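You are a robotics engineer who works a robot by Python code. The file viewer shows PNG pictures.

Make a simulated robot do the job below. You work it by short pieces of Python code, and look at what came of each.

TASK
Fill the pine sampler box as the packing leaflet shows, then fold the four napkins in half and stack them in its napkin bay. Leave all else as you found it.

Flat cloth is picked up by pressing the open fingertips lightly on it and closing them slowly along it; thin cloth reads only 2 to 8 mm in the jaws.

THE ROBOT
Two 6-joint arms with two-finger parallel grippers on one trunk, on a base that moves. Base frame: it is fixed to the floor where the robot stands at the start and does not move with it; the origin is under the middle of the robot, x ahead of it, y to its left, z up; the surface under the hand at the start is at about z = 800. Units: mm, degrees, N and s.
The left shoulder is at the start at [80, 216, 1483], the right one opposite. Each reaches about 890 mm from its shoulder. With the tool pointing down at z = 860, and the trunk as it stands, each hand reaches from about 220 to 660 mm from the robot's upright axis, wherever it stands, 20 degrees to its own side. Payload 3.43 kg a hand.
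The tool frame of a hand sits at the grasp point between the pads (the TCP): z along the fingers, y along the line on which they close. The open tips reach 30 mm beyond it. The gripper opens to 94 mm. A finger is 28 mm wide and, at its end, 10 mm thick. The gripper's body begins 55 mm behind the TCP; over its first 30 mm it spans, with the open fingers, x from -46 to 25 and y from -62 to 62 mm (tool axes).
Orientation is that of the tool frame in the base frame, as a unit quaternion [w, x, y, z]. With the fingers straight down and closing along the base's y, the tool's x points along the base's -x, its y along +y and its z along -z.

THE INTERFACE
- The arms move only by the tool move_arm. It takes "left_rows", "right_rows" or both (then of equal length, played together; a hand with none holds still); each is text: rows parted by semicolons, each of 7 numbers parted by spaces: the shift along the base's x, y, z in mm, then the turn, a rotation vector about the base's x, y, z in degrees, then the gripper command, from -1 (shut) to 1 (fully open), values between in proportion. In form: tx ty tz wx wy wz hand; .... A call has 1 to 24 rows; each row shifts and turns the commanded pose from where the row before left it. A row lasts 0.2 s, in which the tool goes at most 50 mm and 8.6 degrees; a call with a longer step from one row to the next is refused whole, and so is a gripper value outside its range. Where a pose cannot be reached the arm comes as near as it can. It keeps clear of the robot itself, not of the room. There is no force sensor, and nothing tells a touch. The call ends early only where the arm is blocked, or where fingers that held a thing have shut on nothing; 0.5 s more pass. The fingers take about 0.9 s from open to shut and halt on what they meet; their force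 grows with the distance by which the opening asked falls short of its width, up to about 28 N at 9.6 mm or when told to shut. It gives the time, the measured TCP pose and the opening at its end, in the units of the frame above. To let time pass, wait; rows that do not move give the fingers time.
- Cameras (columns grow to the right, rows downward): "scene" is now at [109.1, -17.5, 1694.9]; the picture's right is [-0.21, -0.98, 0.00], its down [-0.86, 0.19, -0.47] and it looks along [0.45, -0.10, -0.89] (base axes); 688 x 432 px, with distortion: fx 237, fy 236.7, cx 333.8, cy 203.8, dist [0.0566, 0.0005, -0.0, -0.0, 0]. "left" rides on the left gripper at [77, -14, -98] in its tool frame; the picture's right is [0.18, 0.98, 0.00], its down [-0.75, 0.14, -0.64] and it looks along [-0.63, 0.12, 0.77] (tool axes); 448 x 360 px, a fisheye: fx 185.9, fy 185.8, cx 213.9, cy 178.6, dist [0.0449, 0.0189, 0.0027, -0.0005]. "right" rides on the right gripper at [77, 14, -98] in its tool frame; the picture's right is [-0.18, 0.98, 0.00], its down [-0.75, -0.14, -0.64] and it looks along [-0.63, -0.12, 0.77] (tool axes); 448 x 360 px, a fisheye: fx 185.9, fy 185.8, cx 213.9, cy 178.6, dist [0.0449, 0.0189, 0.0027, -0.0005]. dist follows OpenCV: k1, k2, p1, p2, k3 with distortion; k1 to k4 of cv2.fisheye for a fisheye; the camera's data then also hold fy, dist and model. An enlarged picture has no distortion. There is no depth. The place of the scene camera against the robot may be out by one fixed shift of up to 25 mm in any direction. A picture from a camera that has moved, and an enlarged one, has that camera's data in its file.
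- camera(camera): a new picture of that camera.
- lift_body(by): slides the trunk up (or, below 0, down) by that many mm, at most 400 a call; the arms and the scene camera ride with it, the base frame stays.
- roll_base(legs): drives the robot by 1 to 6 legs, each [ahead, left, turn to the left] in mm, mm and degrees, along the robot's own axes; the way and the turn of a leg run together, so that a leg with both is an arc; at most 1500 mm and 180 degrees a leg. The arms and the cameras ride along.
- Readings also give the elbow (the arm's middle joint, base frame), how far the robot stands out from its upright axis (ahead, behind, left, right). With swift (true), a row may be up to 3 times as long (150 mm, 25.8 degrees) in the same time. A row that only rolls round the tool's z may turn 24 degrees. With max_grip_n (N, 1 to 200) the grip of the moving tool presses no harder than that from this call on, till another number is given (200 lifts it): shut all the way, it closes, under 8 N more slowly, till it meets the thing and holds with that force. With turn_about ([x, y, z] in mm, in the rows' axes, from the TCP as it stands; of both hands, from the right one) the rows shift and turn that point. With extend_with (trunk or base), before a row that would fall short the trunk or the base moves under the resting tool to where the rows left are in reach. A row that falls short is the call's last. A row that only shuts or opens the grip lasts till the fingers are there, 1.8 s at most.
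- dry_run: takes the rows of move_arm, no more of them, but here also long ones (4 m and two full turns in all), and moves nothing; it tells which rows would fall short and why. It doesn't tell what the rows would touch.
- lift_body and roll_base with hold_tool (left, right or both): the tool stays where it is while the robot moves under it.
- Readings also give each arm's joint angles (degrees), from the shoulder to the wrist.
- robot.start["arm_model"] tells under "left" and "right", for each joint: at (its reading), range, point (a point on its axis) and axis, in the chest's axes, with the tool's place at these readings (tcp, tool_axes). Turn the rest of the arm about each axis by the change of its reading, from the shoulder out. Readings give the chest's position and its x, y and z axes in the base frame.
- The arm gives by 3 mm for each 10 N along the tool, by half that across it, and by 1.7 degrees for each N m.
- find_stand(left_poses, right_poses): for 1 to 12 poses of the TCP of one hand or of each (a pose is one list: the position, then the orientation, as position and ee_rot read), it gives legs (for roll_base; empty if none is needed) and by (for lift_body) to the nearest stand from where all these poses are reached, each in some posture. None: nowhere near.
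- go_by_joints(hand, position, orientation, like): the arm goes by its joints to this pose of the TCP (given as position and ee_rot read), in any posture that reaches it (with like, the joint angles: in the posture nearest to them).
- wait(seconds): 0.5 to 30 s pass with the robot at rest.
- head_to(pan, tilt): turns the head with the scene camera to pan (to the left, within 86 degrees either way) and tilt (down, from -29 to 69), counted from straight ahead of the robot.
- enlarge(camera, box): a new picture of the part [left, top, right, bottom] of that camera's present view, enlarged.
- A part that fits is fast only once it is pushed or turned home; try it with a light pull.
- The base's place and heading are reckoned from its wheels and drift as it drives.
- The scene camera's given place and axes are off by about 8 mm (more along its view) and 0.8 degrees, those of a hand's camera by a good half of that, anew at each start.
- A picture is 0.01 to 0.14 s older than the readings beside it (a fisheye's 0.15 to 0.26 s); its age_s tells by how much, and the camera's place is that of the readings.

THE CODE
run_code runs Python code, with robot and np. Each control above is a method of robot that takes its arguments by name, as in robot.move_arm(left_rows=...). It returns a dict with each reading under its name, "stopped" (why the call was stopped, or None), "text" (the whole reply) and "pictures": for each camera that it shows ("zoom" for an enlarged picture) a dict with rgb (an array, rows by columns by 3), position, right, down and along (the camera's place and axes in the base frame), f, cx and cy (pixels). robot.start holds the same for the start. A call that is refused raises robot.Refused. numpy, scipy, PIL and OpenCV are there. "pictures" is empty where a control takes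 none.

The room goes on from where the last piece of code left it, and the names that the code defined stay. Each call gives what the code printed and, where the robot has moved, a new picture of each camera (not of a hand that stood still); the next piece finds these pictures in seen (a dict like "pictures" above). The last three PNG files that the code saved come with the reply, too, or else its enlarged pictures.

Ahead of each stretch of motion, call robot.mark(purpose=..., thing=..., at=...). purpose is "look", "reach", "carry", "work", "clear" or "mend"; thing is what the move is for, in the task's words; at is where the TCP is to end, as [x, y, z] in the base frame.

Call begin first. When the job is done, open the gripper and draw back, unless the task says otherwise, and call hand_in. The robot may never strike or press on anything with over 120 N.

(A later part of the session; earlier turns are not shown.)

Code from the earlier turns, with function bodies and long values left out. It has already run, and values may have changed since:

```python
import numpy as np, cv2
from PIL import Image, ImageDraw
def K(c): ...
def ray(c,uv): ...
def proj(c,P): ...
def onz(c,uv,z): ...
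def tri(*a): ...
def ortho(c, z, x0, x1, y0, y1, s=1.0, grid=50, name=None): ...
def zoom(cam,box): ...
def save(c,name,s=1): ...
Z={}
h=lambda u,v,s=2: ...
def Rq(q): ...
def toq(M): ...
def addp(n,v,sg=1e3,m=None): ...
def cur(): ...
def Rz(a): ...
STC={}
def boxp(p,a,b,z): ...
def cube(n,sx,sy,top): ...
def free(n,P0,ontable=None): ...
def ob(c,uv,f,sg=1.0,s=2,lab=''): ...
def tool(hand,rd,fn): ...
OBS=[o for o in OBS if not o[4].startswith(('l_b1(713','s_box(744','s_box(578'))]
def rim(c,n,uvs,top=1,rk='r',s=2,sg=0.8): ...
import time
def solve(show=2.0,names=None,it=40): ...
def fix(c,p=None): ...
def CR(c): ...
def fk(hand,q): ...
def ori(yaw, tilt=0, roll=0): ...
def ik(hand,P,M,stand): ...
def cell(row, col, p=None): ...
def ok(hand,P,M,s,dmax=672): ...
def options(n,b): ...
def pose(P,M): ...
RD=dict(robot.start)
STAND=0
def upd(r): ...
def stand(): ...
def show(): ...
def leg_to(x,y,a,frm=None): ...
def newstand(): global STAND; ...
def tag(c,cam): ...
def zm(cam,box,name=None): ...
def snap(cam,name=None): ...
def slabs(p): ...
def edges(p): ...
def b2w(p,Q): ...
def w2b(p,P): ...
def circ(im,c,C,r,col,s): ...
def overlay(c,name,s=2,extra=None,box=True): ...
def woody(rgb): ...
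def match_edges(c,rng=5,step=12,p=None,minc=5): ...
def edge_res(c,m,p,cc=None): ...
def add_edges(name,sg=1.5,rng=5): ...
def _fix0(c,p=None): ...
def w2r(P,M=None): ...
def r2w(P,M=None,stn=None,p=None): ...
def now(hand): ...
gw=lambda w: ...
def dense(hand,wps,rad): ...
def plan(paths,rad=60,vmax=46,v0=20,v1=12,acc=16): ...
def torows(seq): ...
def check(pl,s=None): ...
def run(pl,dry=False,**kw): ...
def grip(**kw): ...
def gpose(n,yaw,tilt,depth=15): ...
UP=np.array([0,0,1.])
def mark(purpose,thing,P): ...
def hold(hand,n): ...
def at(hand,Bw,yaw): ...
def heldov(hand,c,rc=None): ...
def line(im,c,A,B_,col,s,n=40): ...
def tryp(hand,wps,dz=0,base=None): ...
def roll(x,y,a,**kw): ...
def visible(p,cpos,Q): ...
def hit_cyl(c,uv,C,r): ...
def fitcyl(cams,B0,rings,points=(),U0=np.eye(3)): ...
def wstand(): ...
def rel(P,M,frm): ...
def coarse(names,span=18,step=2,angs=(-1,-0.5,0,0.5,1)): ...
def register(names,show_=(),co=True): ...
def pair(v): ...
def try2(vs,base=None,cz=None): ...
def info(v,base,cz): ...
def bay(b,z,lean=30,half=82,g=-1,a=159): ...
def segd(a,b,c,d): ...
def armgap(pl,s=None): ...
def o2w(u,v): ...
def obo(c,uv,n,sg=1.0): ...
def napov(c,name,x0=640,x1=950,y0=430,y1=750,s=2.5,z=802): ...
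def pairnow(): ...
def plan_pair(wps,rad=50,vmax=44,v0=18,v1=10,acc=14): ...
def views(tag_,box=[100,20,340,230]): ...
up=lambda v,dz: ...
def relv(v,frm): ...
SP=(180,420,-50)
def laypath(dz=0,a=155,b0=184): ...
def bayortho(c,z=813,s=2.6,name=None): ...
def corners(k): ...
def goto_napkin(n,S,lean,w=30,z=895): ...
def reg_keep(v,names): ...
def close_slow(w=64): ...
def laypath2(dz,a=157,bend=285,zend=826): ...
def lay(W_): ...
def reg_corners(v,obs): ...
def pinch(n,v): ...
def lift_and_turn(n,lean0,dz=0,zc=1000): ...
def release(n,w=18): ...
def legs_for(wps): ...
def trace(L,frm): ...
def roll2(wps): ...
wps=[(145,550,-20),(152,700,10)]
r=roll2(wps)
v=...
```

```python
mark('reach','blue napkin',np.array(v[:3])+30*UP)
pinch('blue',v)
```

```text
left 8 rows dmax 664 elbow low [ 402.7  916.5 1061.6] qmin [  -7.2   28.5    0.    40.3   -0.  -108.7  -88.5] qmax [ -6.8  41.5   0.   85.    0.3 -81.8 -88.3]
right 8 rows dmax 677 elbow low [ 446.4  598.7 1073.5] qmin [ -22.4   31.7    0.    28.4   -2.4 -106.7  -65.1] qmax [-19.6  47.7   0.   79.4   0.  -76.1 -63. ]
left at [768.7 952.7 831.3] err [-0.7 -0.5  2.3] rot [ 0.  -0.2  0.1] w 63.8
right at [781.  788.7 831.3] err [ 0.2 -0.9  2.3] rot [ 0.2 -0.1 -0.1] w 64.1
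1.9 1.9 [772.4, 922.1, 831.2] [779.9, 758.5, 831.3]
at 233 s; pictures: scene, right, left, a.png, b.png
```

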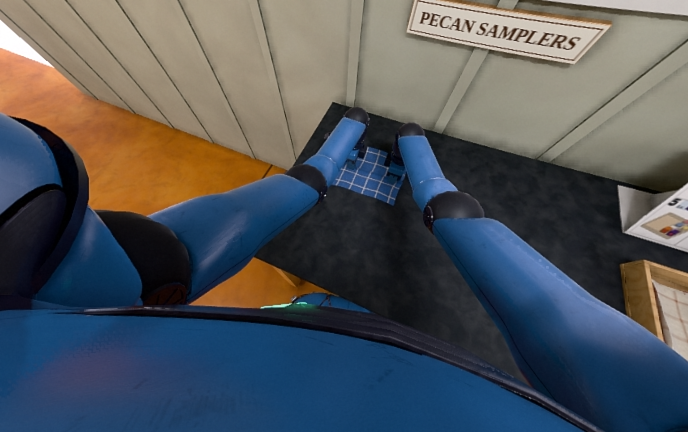

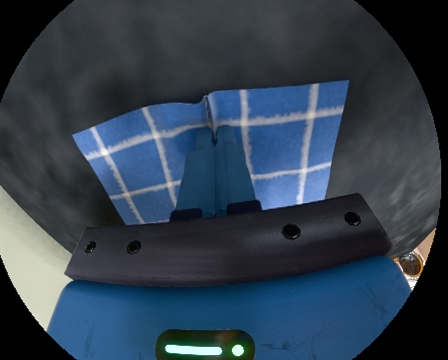

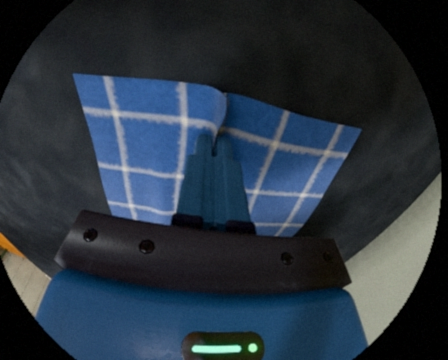

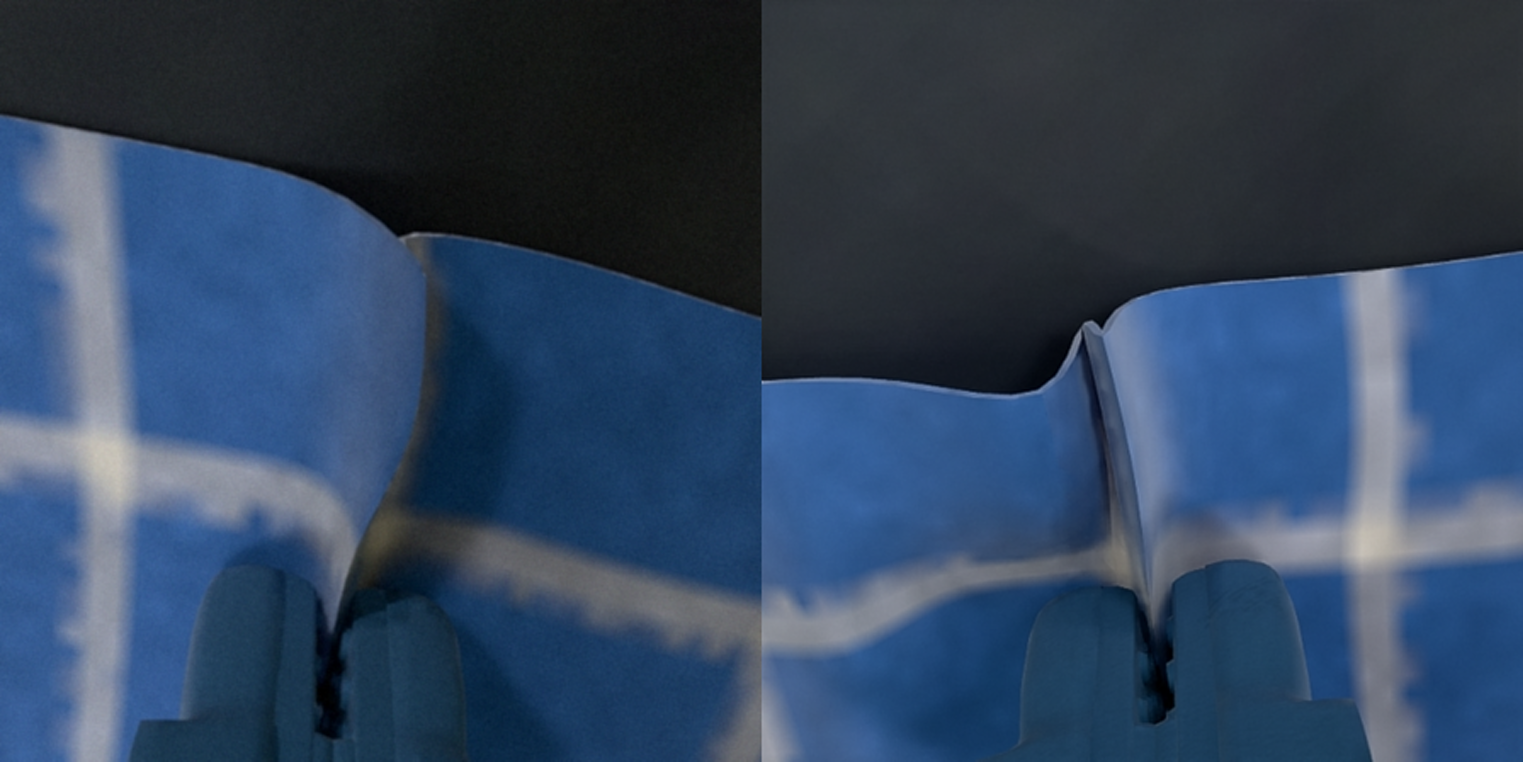

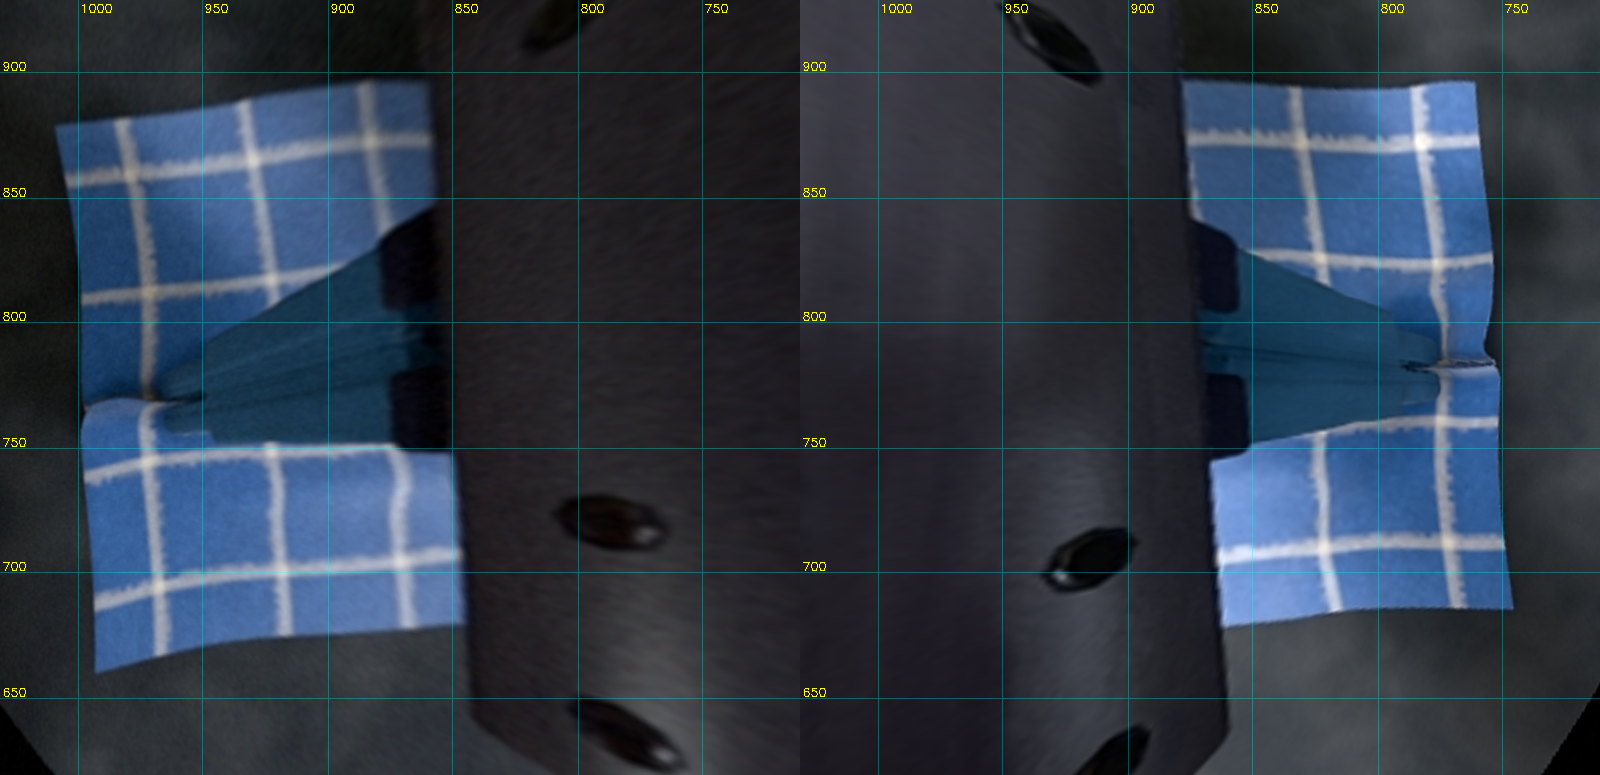

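```python
n='blue';zc=1005
v=pairnow();v[2]=803.3;v[4]=0;v[5]=82
vh=relv(bay(255,zc,25,a=152),SP);v1=up(v,130);v1[4]=8
pl=plan_pair([v1,vh],rad=25,vmax=32,v0=10,v1=14,acc=9);check(pl);print(armgap(pl),np.round(vh,1))
t=robot.dry_run(**{hd+'_rows':';'.join(torows(pl[hd])[:24]) for hd in pl})['text'];print(t)
wps=[(140,565,-19),SP];print(trace(legs_for(wps),wstand())[::4].round(0))
assert 'short' not in t
mark('work',n+' napkin',np.array(vh[:3])+27*UP);run(pl)
print(RD['left_gripper_width'],RD['right_gripper_width'])
assert min(RD['left_gripper_width'],RD['right_gripper_width'])>0.8
mark('carry',n+' napkin',np.array(bay(282,865)[:3]));r=roll2(wps);time.sleep(1.0)
k=f'{STAND}';snap('left','lp'+k);snap('right','rp'+k);zm('scene',[250,100,480,290],'sp'+k)
if not r.get('stopped'):
    register(['lp'+k,'rp'+k,'sp'+k])
overlay(Z['sp'+k],'a.png');overlay(zm('left',[125,20,285,180],'lz'+k),'b.png');overlay(zm('right',[150,20,310,180],'rz'+k),'c.png');print(pairnow(),w2b(cur(),pairnow()[:3]),wstand())
```

```text
left 14 rows dmax 661 elbow low [ 425.9  926.6 1079. ] qmin [  -7.    33.1    0.    42.1   -0.2 -103.2 -119.1] qmax [ -1.5  40.8   0.   87.9  14.  -82.9 -88.2]
right 14 rows dmax 675 elbow low [ 429.7  625.1 1074.2] qmin [ -33.7   31.9    0.    30.8  -25.2 -111.6  -65.2] qmax [-19.6  46.7   0.   90.4   0.1 -77.5 -32.3]
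141 [ 762.5  881.8 1005.   -26.5   25.    82.    -1. ]
every row is in reach
[[150. 697.   8. 183.]
 [153. 669.   2. 182.]
 [153. 641.  -3. 184.]
 [151. 613.  -9. 188.]
 [146. 585. -15. 195.]
 [144. 558. -21. 199.]
 [157. 531. -27. 187.]
 [168. 503. -33. 179.]
 [175. 473. -39. 174.]
 [179. 443. -45. 172.]]
left at [ 789.4  961.4 1029.8] err [ 1.7  0.6 -2.4] rot [-0.  -0.1  0.1] w 1.9
right at [ 715.9  814.4 1030.1] err [ 1.3  0.3 -2.1] rot [-0.2 -0.1 -0.1] w 1.9
1.9 1.9
[172.0, 414.2, -51.2]
coarse 10902 0.0 -8.0 0.5
lp14 123 rms 0.58
rp14 117 rms 0.67
sp14 95 rms 0.56
it 1 rms 0.689927197385419 extra 0.3935349351371601 t 4.327087879180908
ox=514.87±0.16, oy=-281.84±0.15, yaw=4.31±0.03, zt=800.78±0.41, st14_x=10.88±0.75, st14_y=7.42±0.71, st14_a=1.95±0.08
lp14 122 rms 0.28
rp14 118 rms 0.45
sp14 93 rms 0.24
it 1 rms 0.6905172629107531 extra 0.38998228100725946 t 4.0455851554870605
ox=514.87±0.16, oy=-281.84±0.15, yaw=4.31±0.03, zt=800.79±0.41, st14_x=11.00±0.75, st14_y=7.56±0.72, st14_a=1.93±0.08
[ 659.8   -9.  1002.3  -84.7   25.    82.3   -1. ] [165.  261.2 201.5] (np.float64(182.9996834603091), np.float64(421.7570849951107), np.float64(-49.26906158340661), 1362.3)
at 241 s; pictures: scene, right, left, a.png, b.png, c.png
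```

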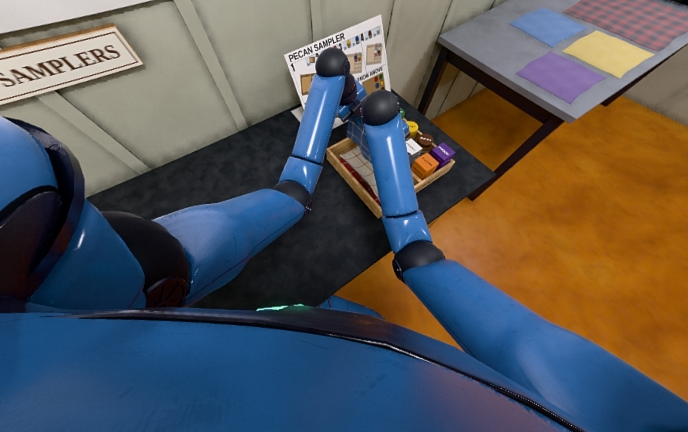

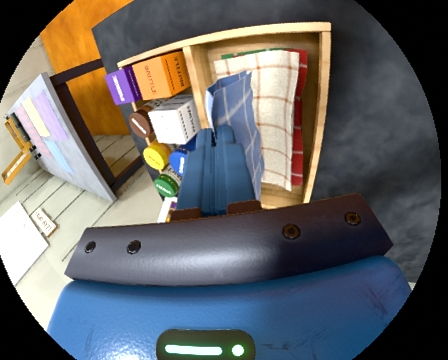

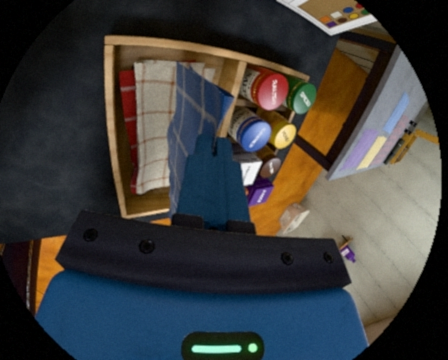

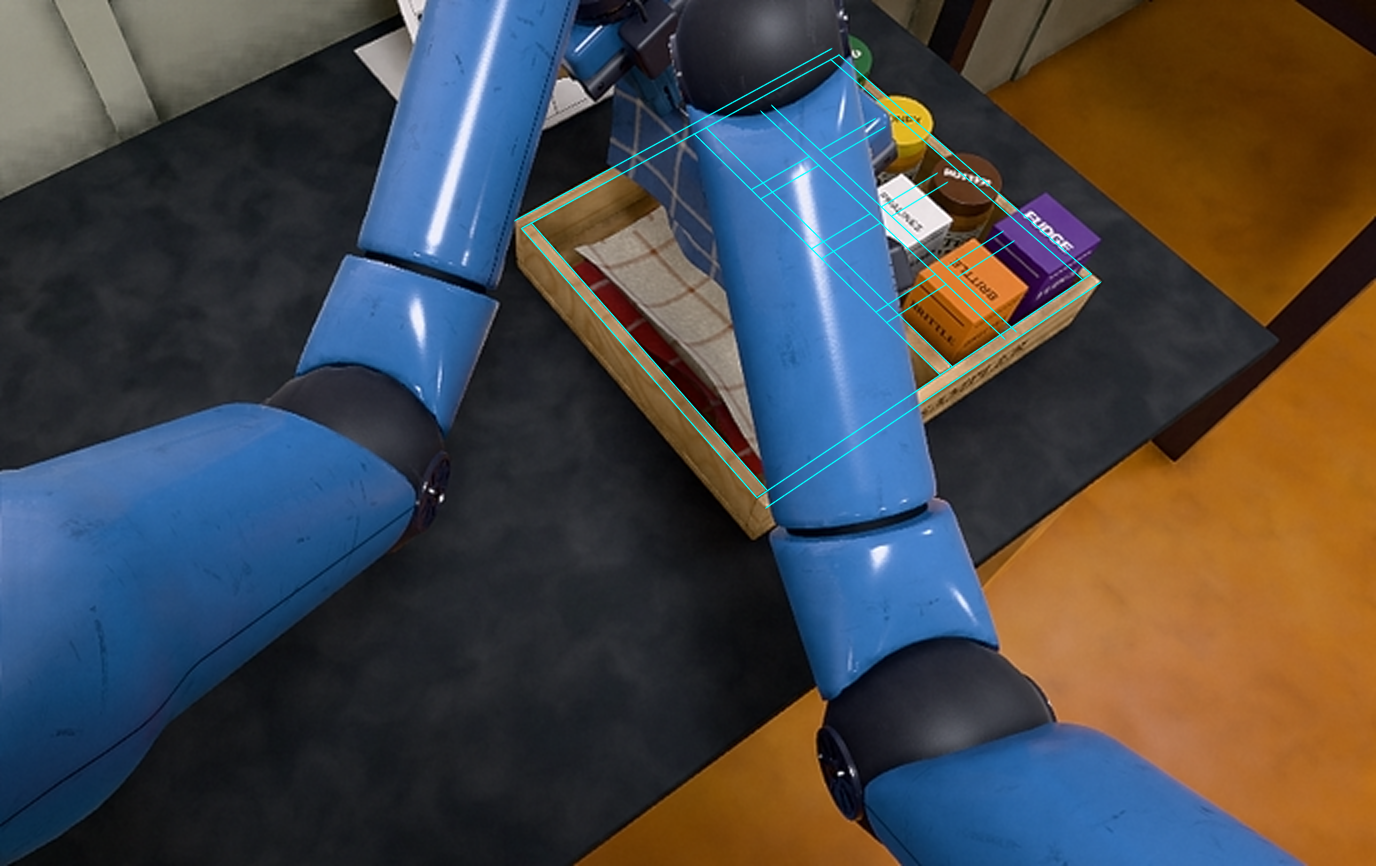

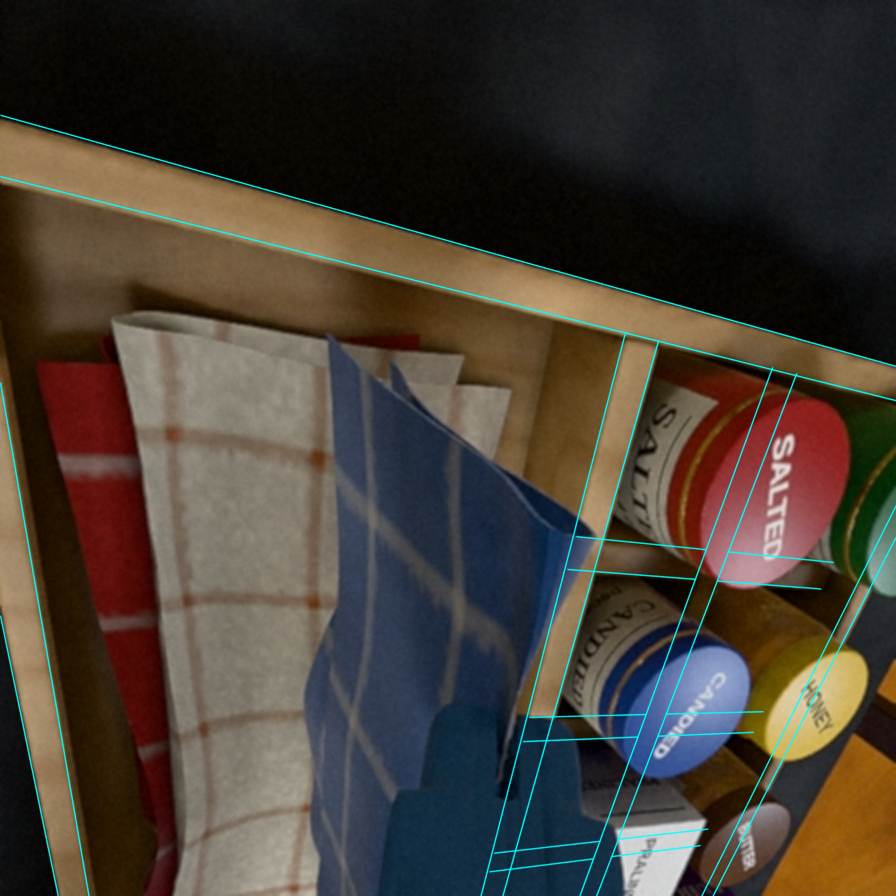

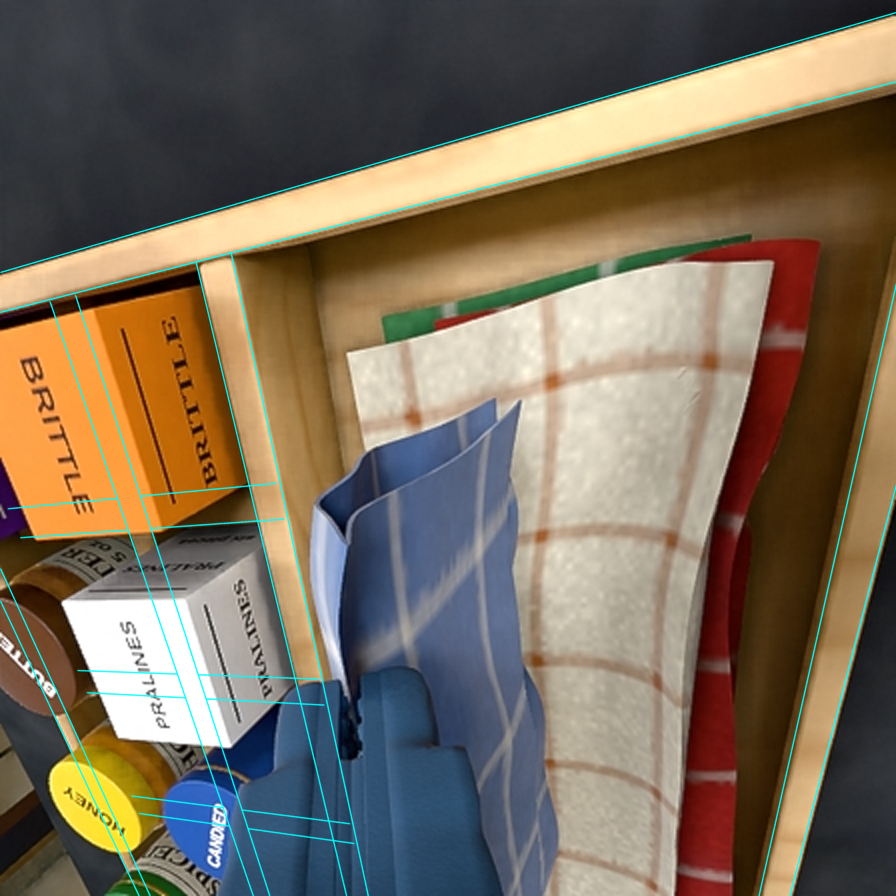

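```python
W_=[bay(222,961,25,a=158),bay(196,946,25,a=158),bay(190,936,25,a=158),bay(202,923,25,a=158),bay(230,898,24,a=158),bay(262,868,22,a=158),bay(293,838,20,a=158)]
mark('carry','blue napkin',np.array(W_[-1][:3])+28*UP)
lay(W_)
print(pairnow(),w2b(cur(),pairnow()[:3]))
```

```text
left 18 rows dmax 618 elbow low [ 508.2  335.1 1053. ] qmin [  -5.7   26.1    0.    63.3   11.6  -99.8 -125.6] qmax [  -0.9   40.6    0.    87.    13.9  -81.3 -118.9]
right 18 rows dmax 591 elbow low [ 233.6  165.  1049.6] qmin [ -35.    25.     0.    73.2  -25.  -110.7  -32.4] qmax [-26.7  32.8   0.   89.3 -18.9 -91.6 -20.2]
134
every row is in reach
left at [731.6  39.9 866.6] err [0.2 1.3 0.4] rot [-0.1 -0.1 -0. ] w 1.9
right at [567.5  27.5 867.1] err [-0.4  1.2  0.9] rot [-0.4 -0.1  0.2] w 1.9
[650.4  23.4 838.7 -85.6  20.2  82.2  -1. ] [158.1 294.2  37.9]
at 246 s; pictures: scene, right, left, h.png, a.png
```

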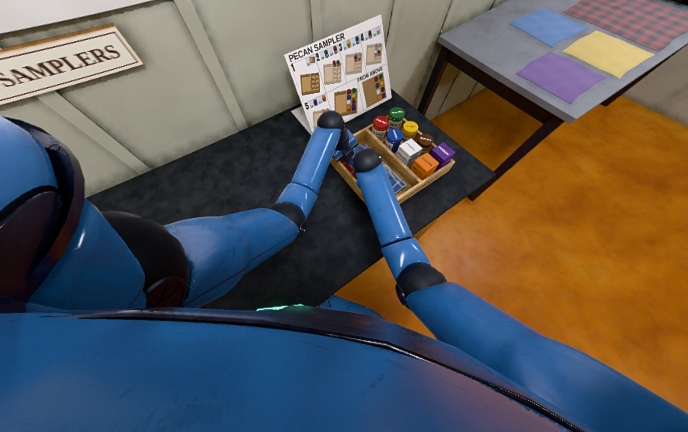

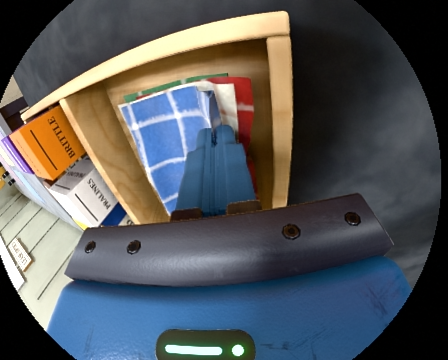

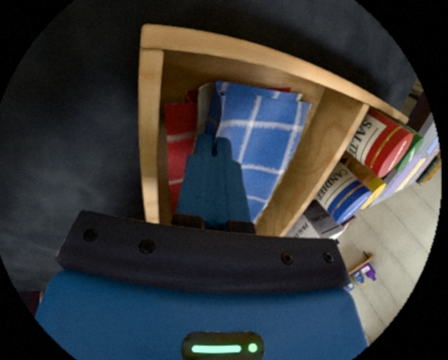

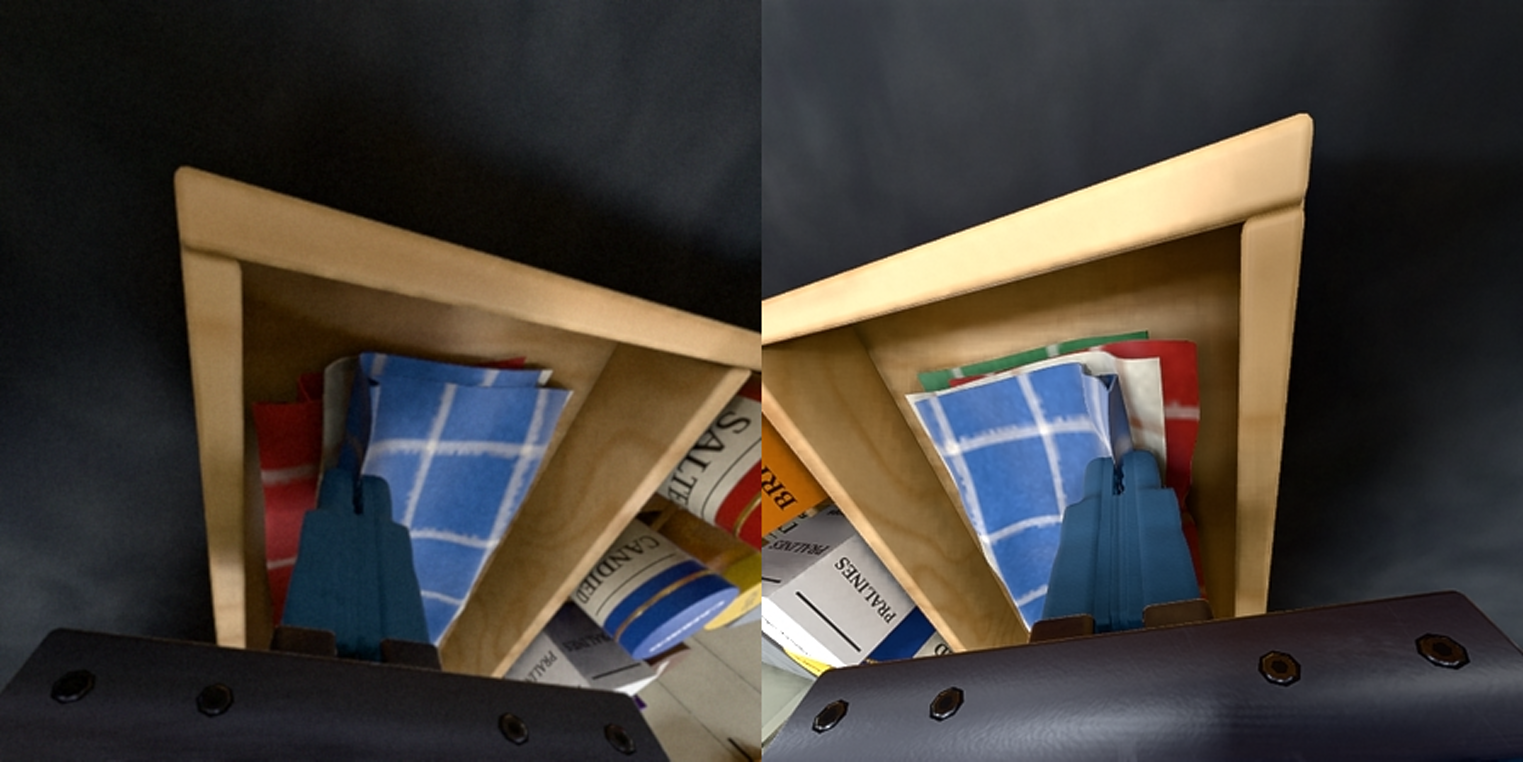

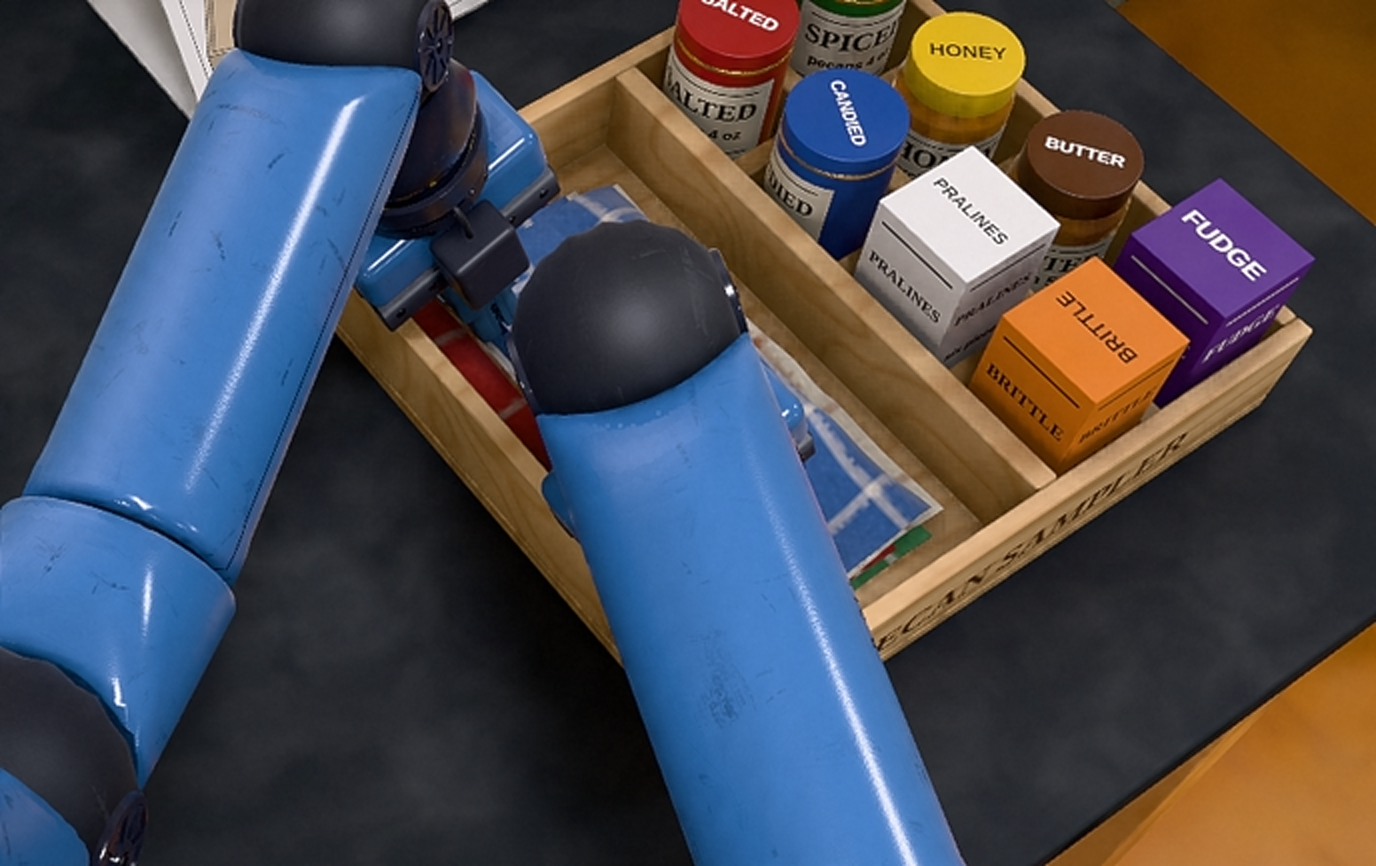

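```python
release('blue')
print(pairnow(),w2b(cur(),pairnow()[:3]))
```

```text
{'left': 18.0, 'right': 18.0}
left at [729.1  61.3 932.3] err [-0.7  0.   0.4] rot [ 0.2 -0.  -0. ] w 18.0
right at [566.   48.5 931.4] err [-0.2 -0.4 -0.5] rot [0.  0.4 0.2] w 18.0
[648.2  44.6 903.7 -85.5  20.1  81.9  -0.6] [157.5 315.5 102.9]
at 248 s; pictures: scene, right, left, h.png, b.png
```

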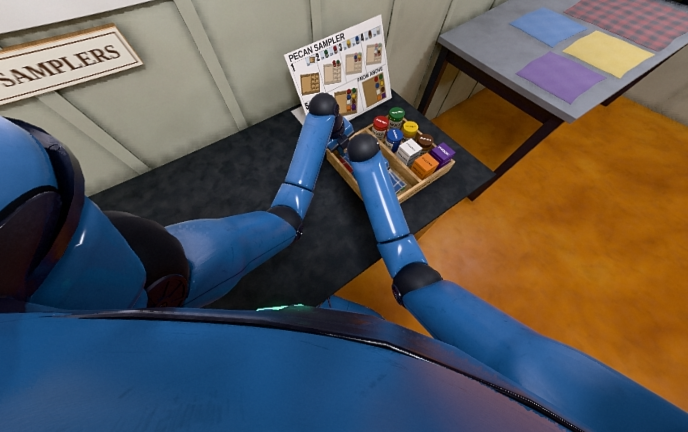

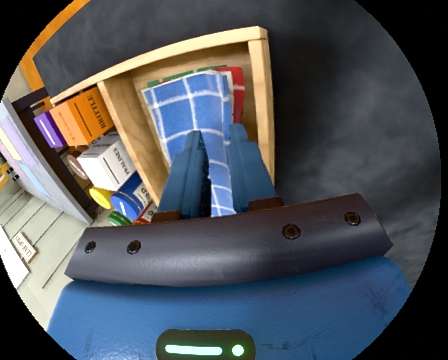

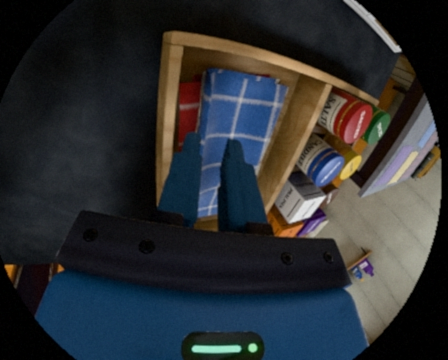

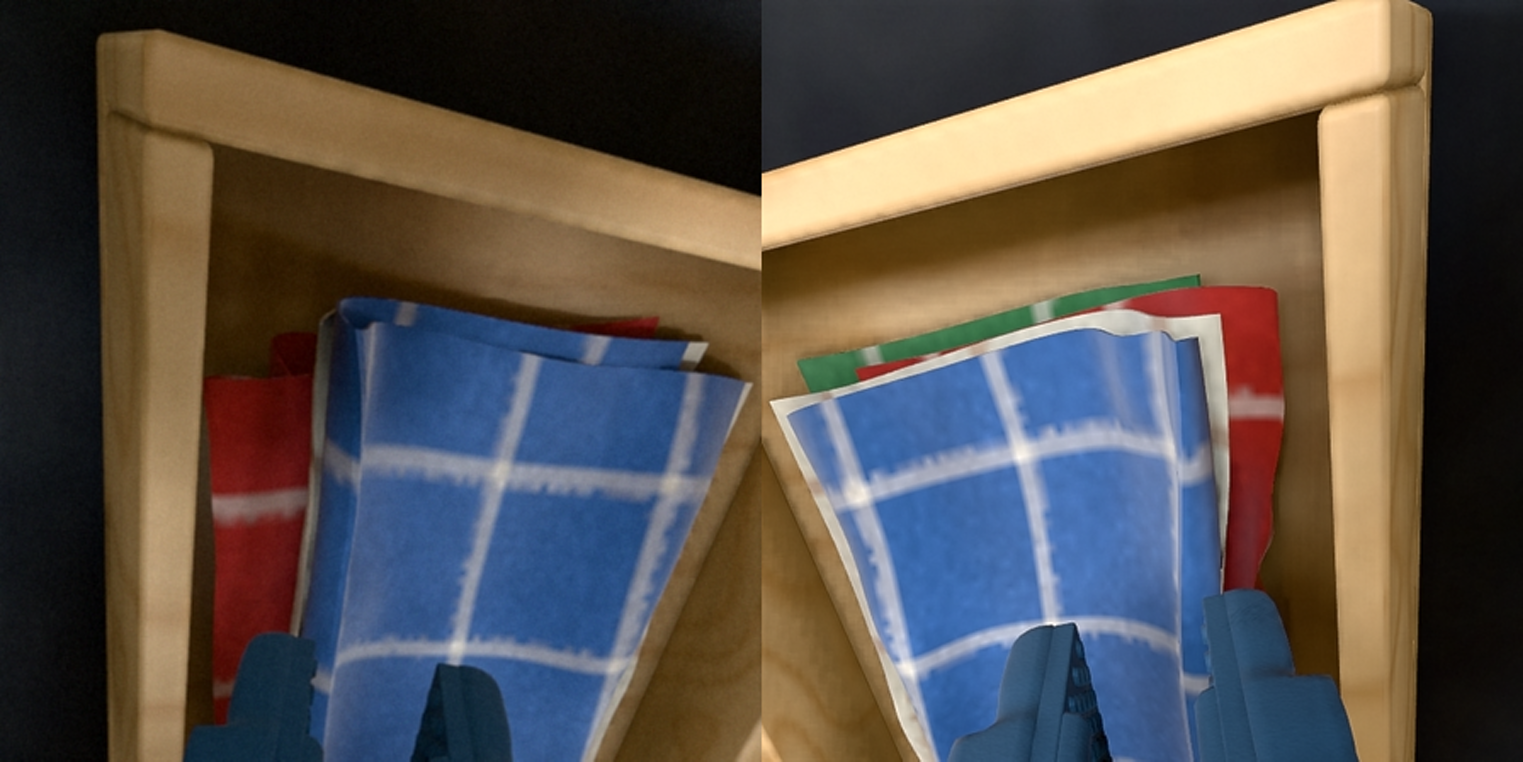

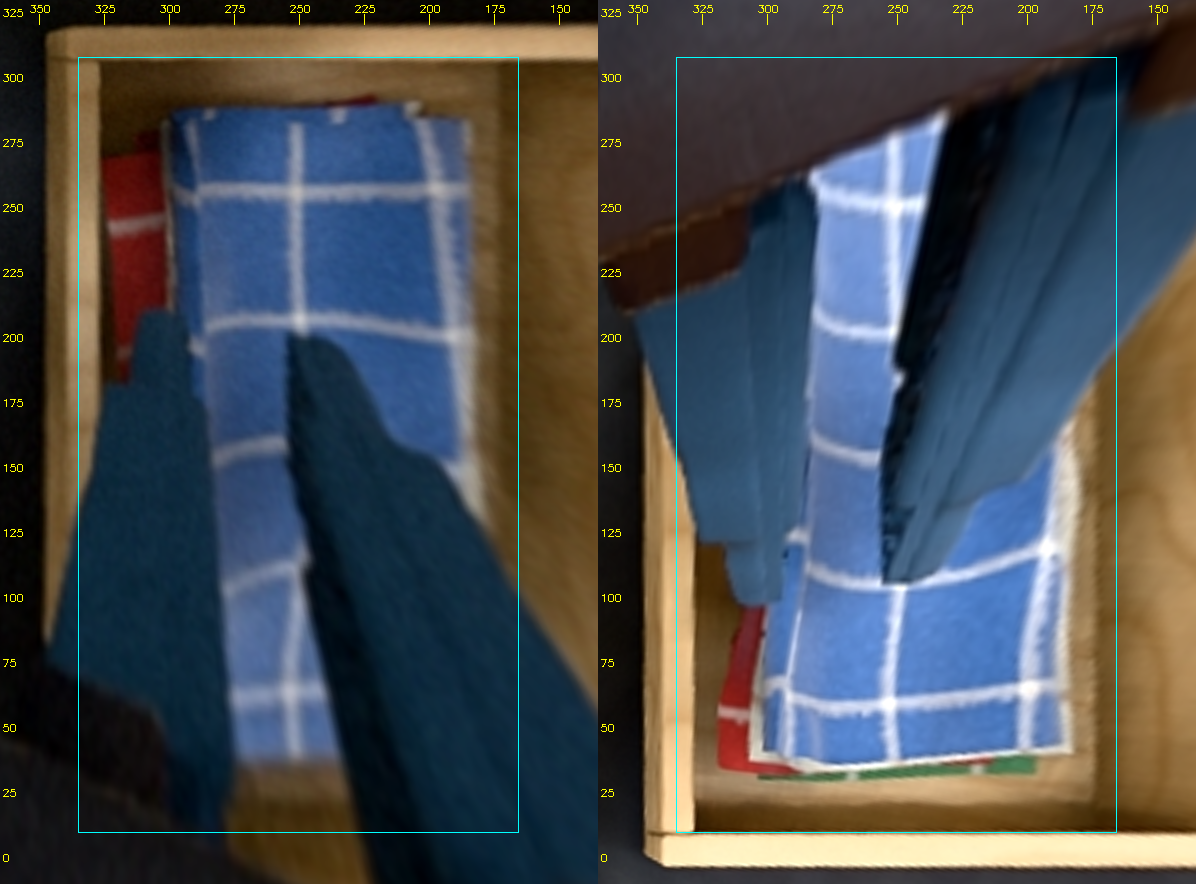

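```python
a=zm('left',[180,55,240,115],'fl');b=zm('right',[195,55,255,115],'fr')
Image.fromarray(np.hstack([cv2.resize(x['rgb'],(760,760),interpolation=cv2.INTER_CUBIC) for x in (a,b)])).save('a.png')
a=zm('left',[170,110,290,230],'fl2');b=zm('right',[150,110,270,230],'fr2')
Image.fromarray(np.hstack([cv2.resize(x['rgb'],(760,760),interpolation=cv2.INTER_CUBIC) for x in (a,b)])).save('b.png')
c=zm('scene',[320,125,420,215],'fs');save(c,'c.png',2)
snap('left','fl0');snap('right','fr0')
for k in ('fl','fr','fs'): print(k,w2b(cur(),fix(Z[k])['position']))
```

```text
fl [311.9 366.6 211.4]
fr [ 11.6 365.1 211. ]
fs [-187.5  659.8  758.6]
at 248 s; pictures: a.png, b.png, c.png
```

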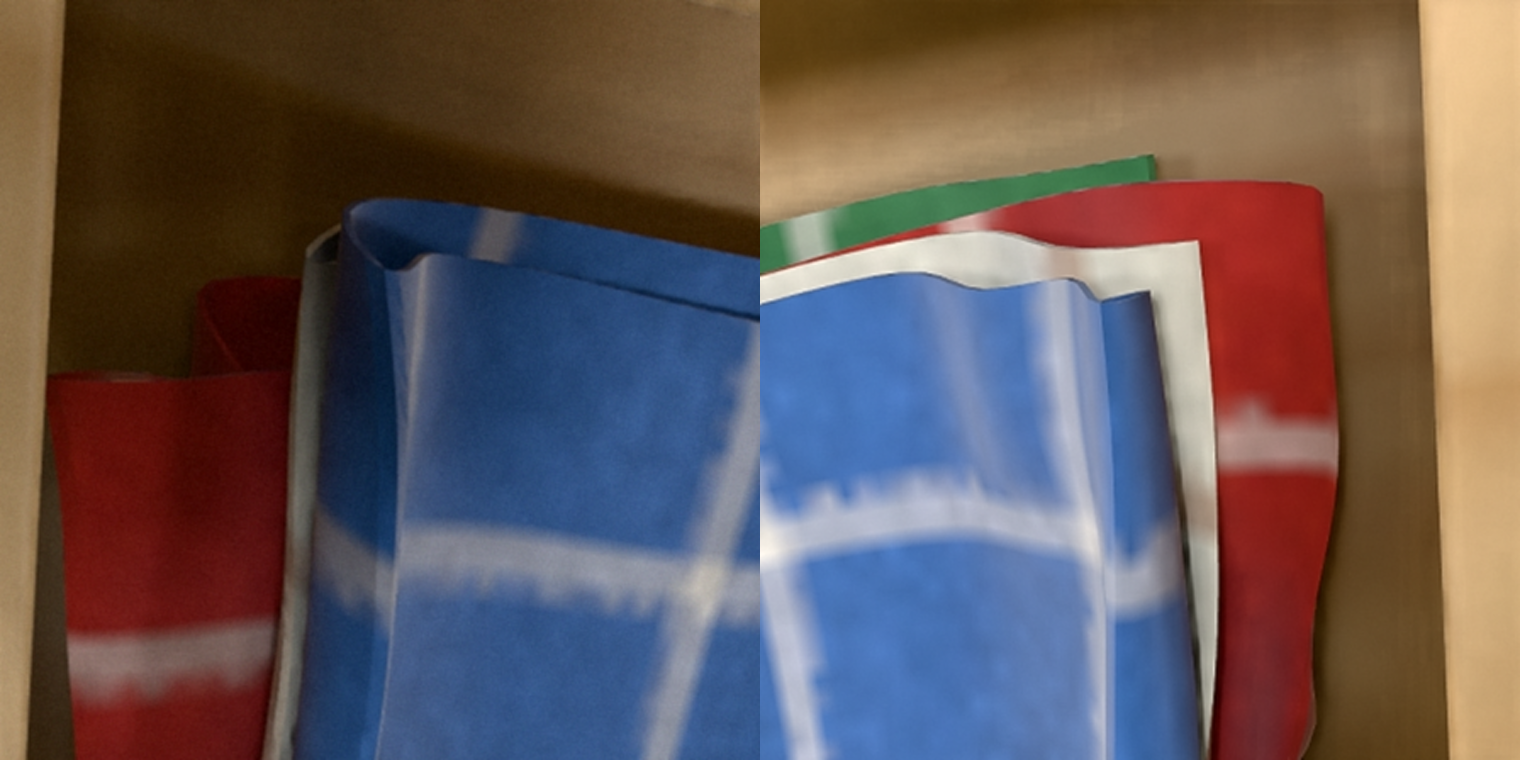

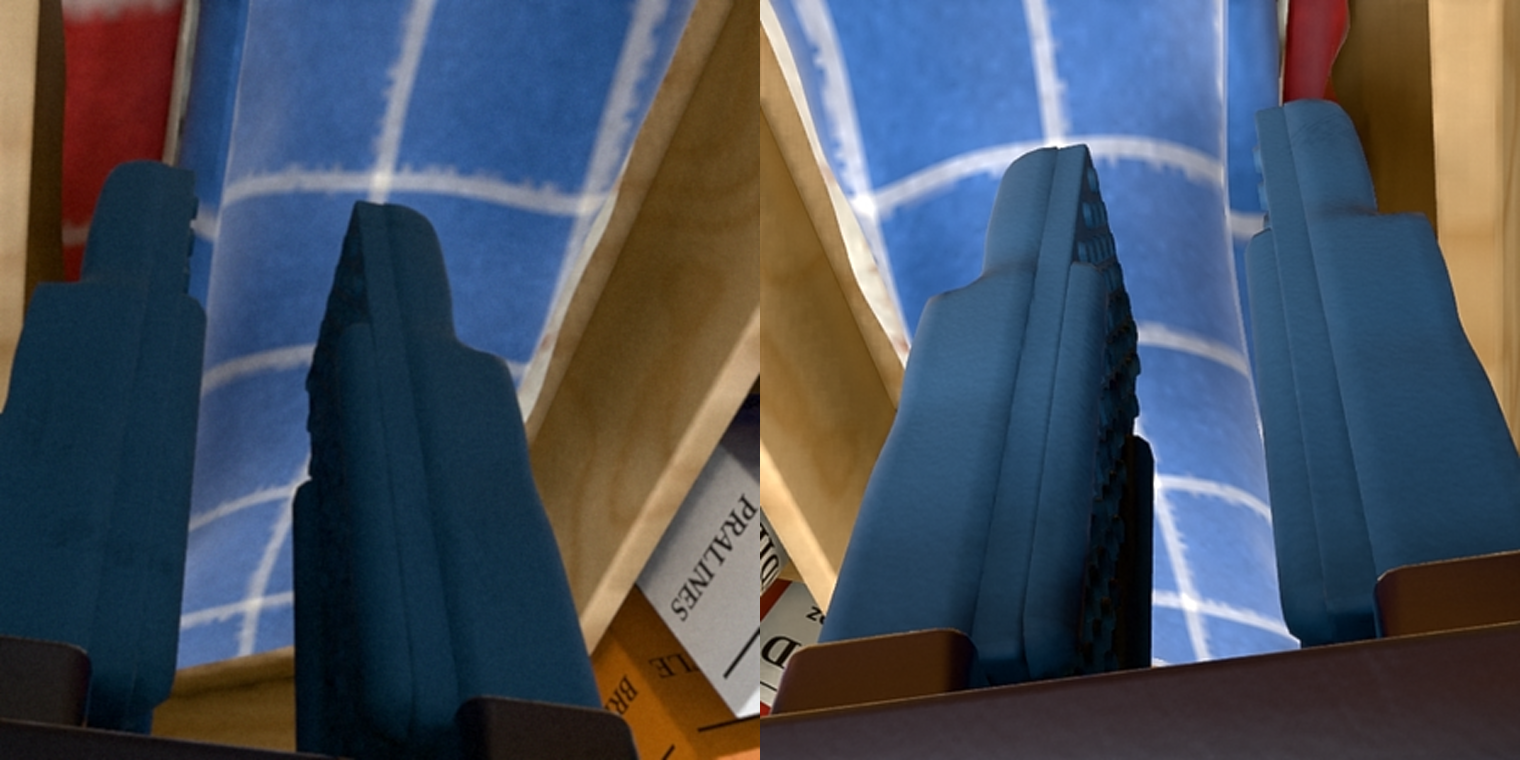

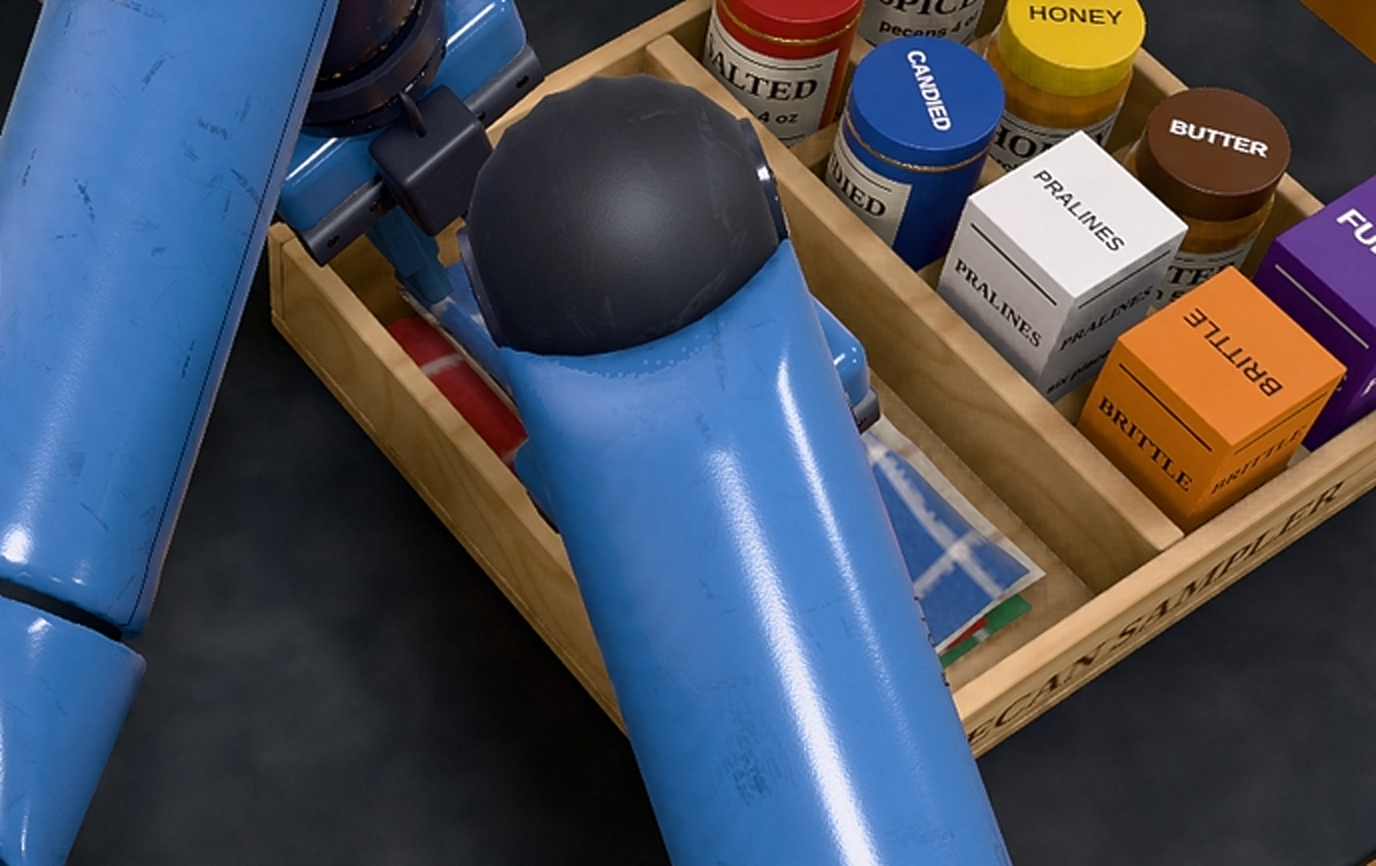

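```python
vo=bay(460,985,22,half=125,g=1,a=150)
v1=bay(345,945,21,half=88,g=gw(30),a=157)
pl=plan_pair([v1,vo],rad=30,vmax=38,v0=12,v1=12,acc=12);check(pl);print(armgap(pl))
t=robot.dry_run(**{hd+'_rows':';'.join(torows(pl[hd])[:24]) for hd in pl})['text'];print(t)
assert 'short' not in t
mark('clear','napkins',np.array(vo[:3])+28*UP);run(pl);time.sleep(1.0)
c=zm('scene',[315,95,465,225],'fin');save(c,'a.png',2)
c=zm('scene',[275,5,400,140],'finl');save(c,'b.png',1.4)
Image.fromarray(np.hstack([bayortho(snap('left','fL'),819),bayortho(snap('right','fR'),819),bayortho(Z['fin'],819)])).save('c.png')
print(RD['left_gripper_width'],RD['right_gripper_width'])
```

```text
left 8 rows dmax 548 elbow low [ 509.8  407.3 1027.6] qmin [   0.5   17.5    0.    86.3   11.9 -115.1 -133.2] qmax [  17.4   24.3    0.   112.4   19.5  -94.3 -124.4]
right 8 rows dmax 554 elbow low [ 211.6  228.7 1034. ] qmin [ -55.4   19.9    0.    84.4  -27.5 -125.9  -22.1] qmax [ -37.5   25.4    0.   108.7  -20.  -103.4  -15.1]
132
right hand would fall short: row 4, 5, 6, 7, 8 (row 4: joint 5 at its end (1 is at the shoulder); short by 20.0 mm and 0.0 degrees; the last pose is in reach with the trunk moved by 100.0 mm; with extend_with the robot looks for a place from which the rows are in reach)
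Traceback (most recent call last):
  File "code97", line 5, in <module>
    assert 'short' not in t
           ^^^^^^^^^^^^^^^^
AssertionError
at 248 s; pictures: scene
```

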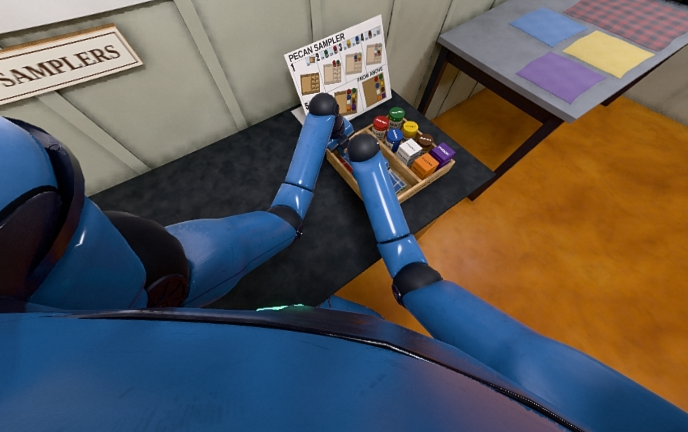

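```python
vo=bay(465,955,33,half=115,g=1,a=160)
v1=bay(345,935,23,half=88,g=gw(30),a=158)
pl=plan_pair([v1,vo],rad=30,vmax=38,v0=12,v1=12,acc=12);check(pl);print(armgap(pl))
t=robot.dry_run(**{hd+'_rows':';'.join(torows(pl[hd])[:24]) for hd in pl})['text'];print(t)
assert 'short' not in t
mark('clear','napkins',np.array(vo[:3])+26*UP);run(pl);time.sleep(1.0)
c=zm('scene',[315,95,465,225],'fin');save(c,'a.png',2)
c=zm('scene',[275,5,400,140],'finl');save(c,'b.png',1.4)
Image.fromarray(np.hstack([bayortho(snap('left','fL'),819),bayortho(snap('right','fR'),819),bayortho(Z['fin'],819)])).save('c.png')
print(RD['left_gripper_width'],RD['right_gripper_width'])
```

```text
left 8 rows dmax 548 elbow low [ 477.5  440.2 1011.8] qmin [   0.5   10.     0.    86.3   11.9 -102.6 -137.8] qmax [  22.8   24.3    0.   112.7   28.7  -94.3 -124.4]
right 8 rows dmax 554 elbow low [ 208.   243.8 1033.2] qmin [ -61.    19.6    0.    84.4  -37.5 -117.5  -22.1] qmax [ -37.5   25.4    0.    98.9  -20.  -103.4  -10.7]
132
right hand would fall short: row 6, 7, 8 (row 6: joint 5 at its end (1 is at the shoulder); short by 9.0 mm and 1.0 degrees; no clear posture reaches the last pose from here; it does with the base -71.0 mm ahead and 71.0 to the left; it does with the tool turned by [11.0, -8.0, 6.0] degrees about the base axes; with extend_with the robot looks for a place from which the rows are in reach)
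Traceback (most recent call last):
  File "code98", line 5, in <module>
    assert 'short' not in t
           ^^^^^^^^^^^^^^^^
AssertionError
at 248 s; pictures: scene
```

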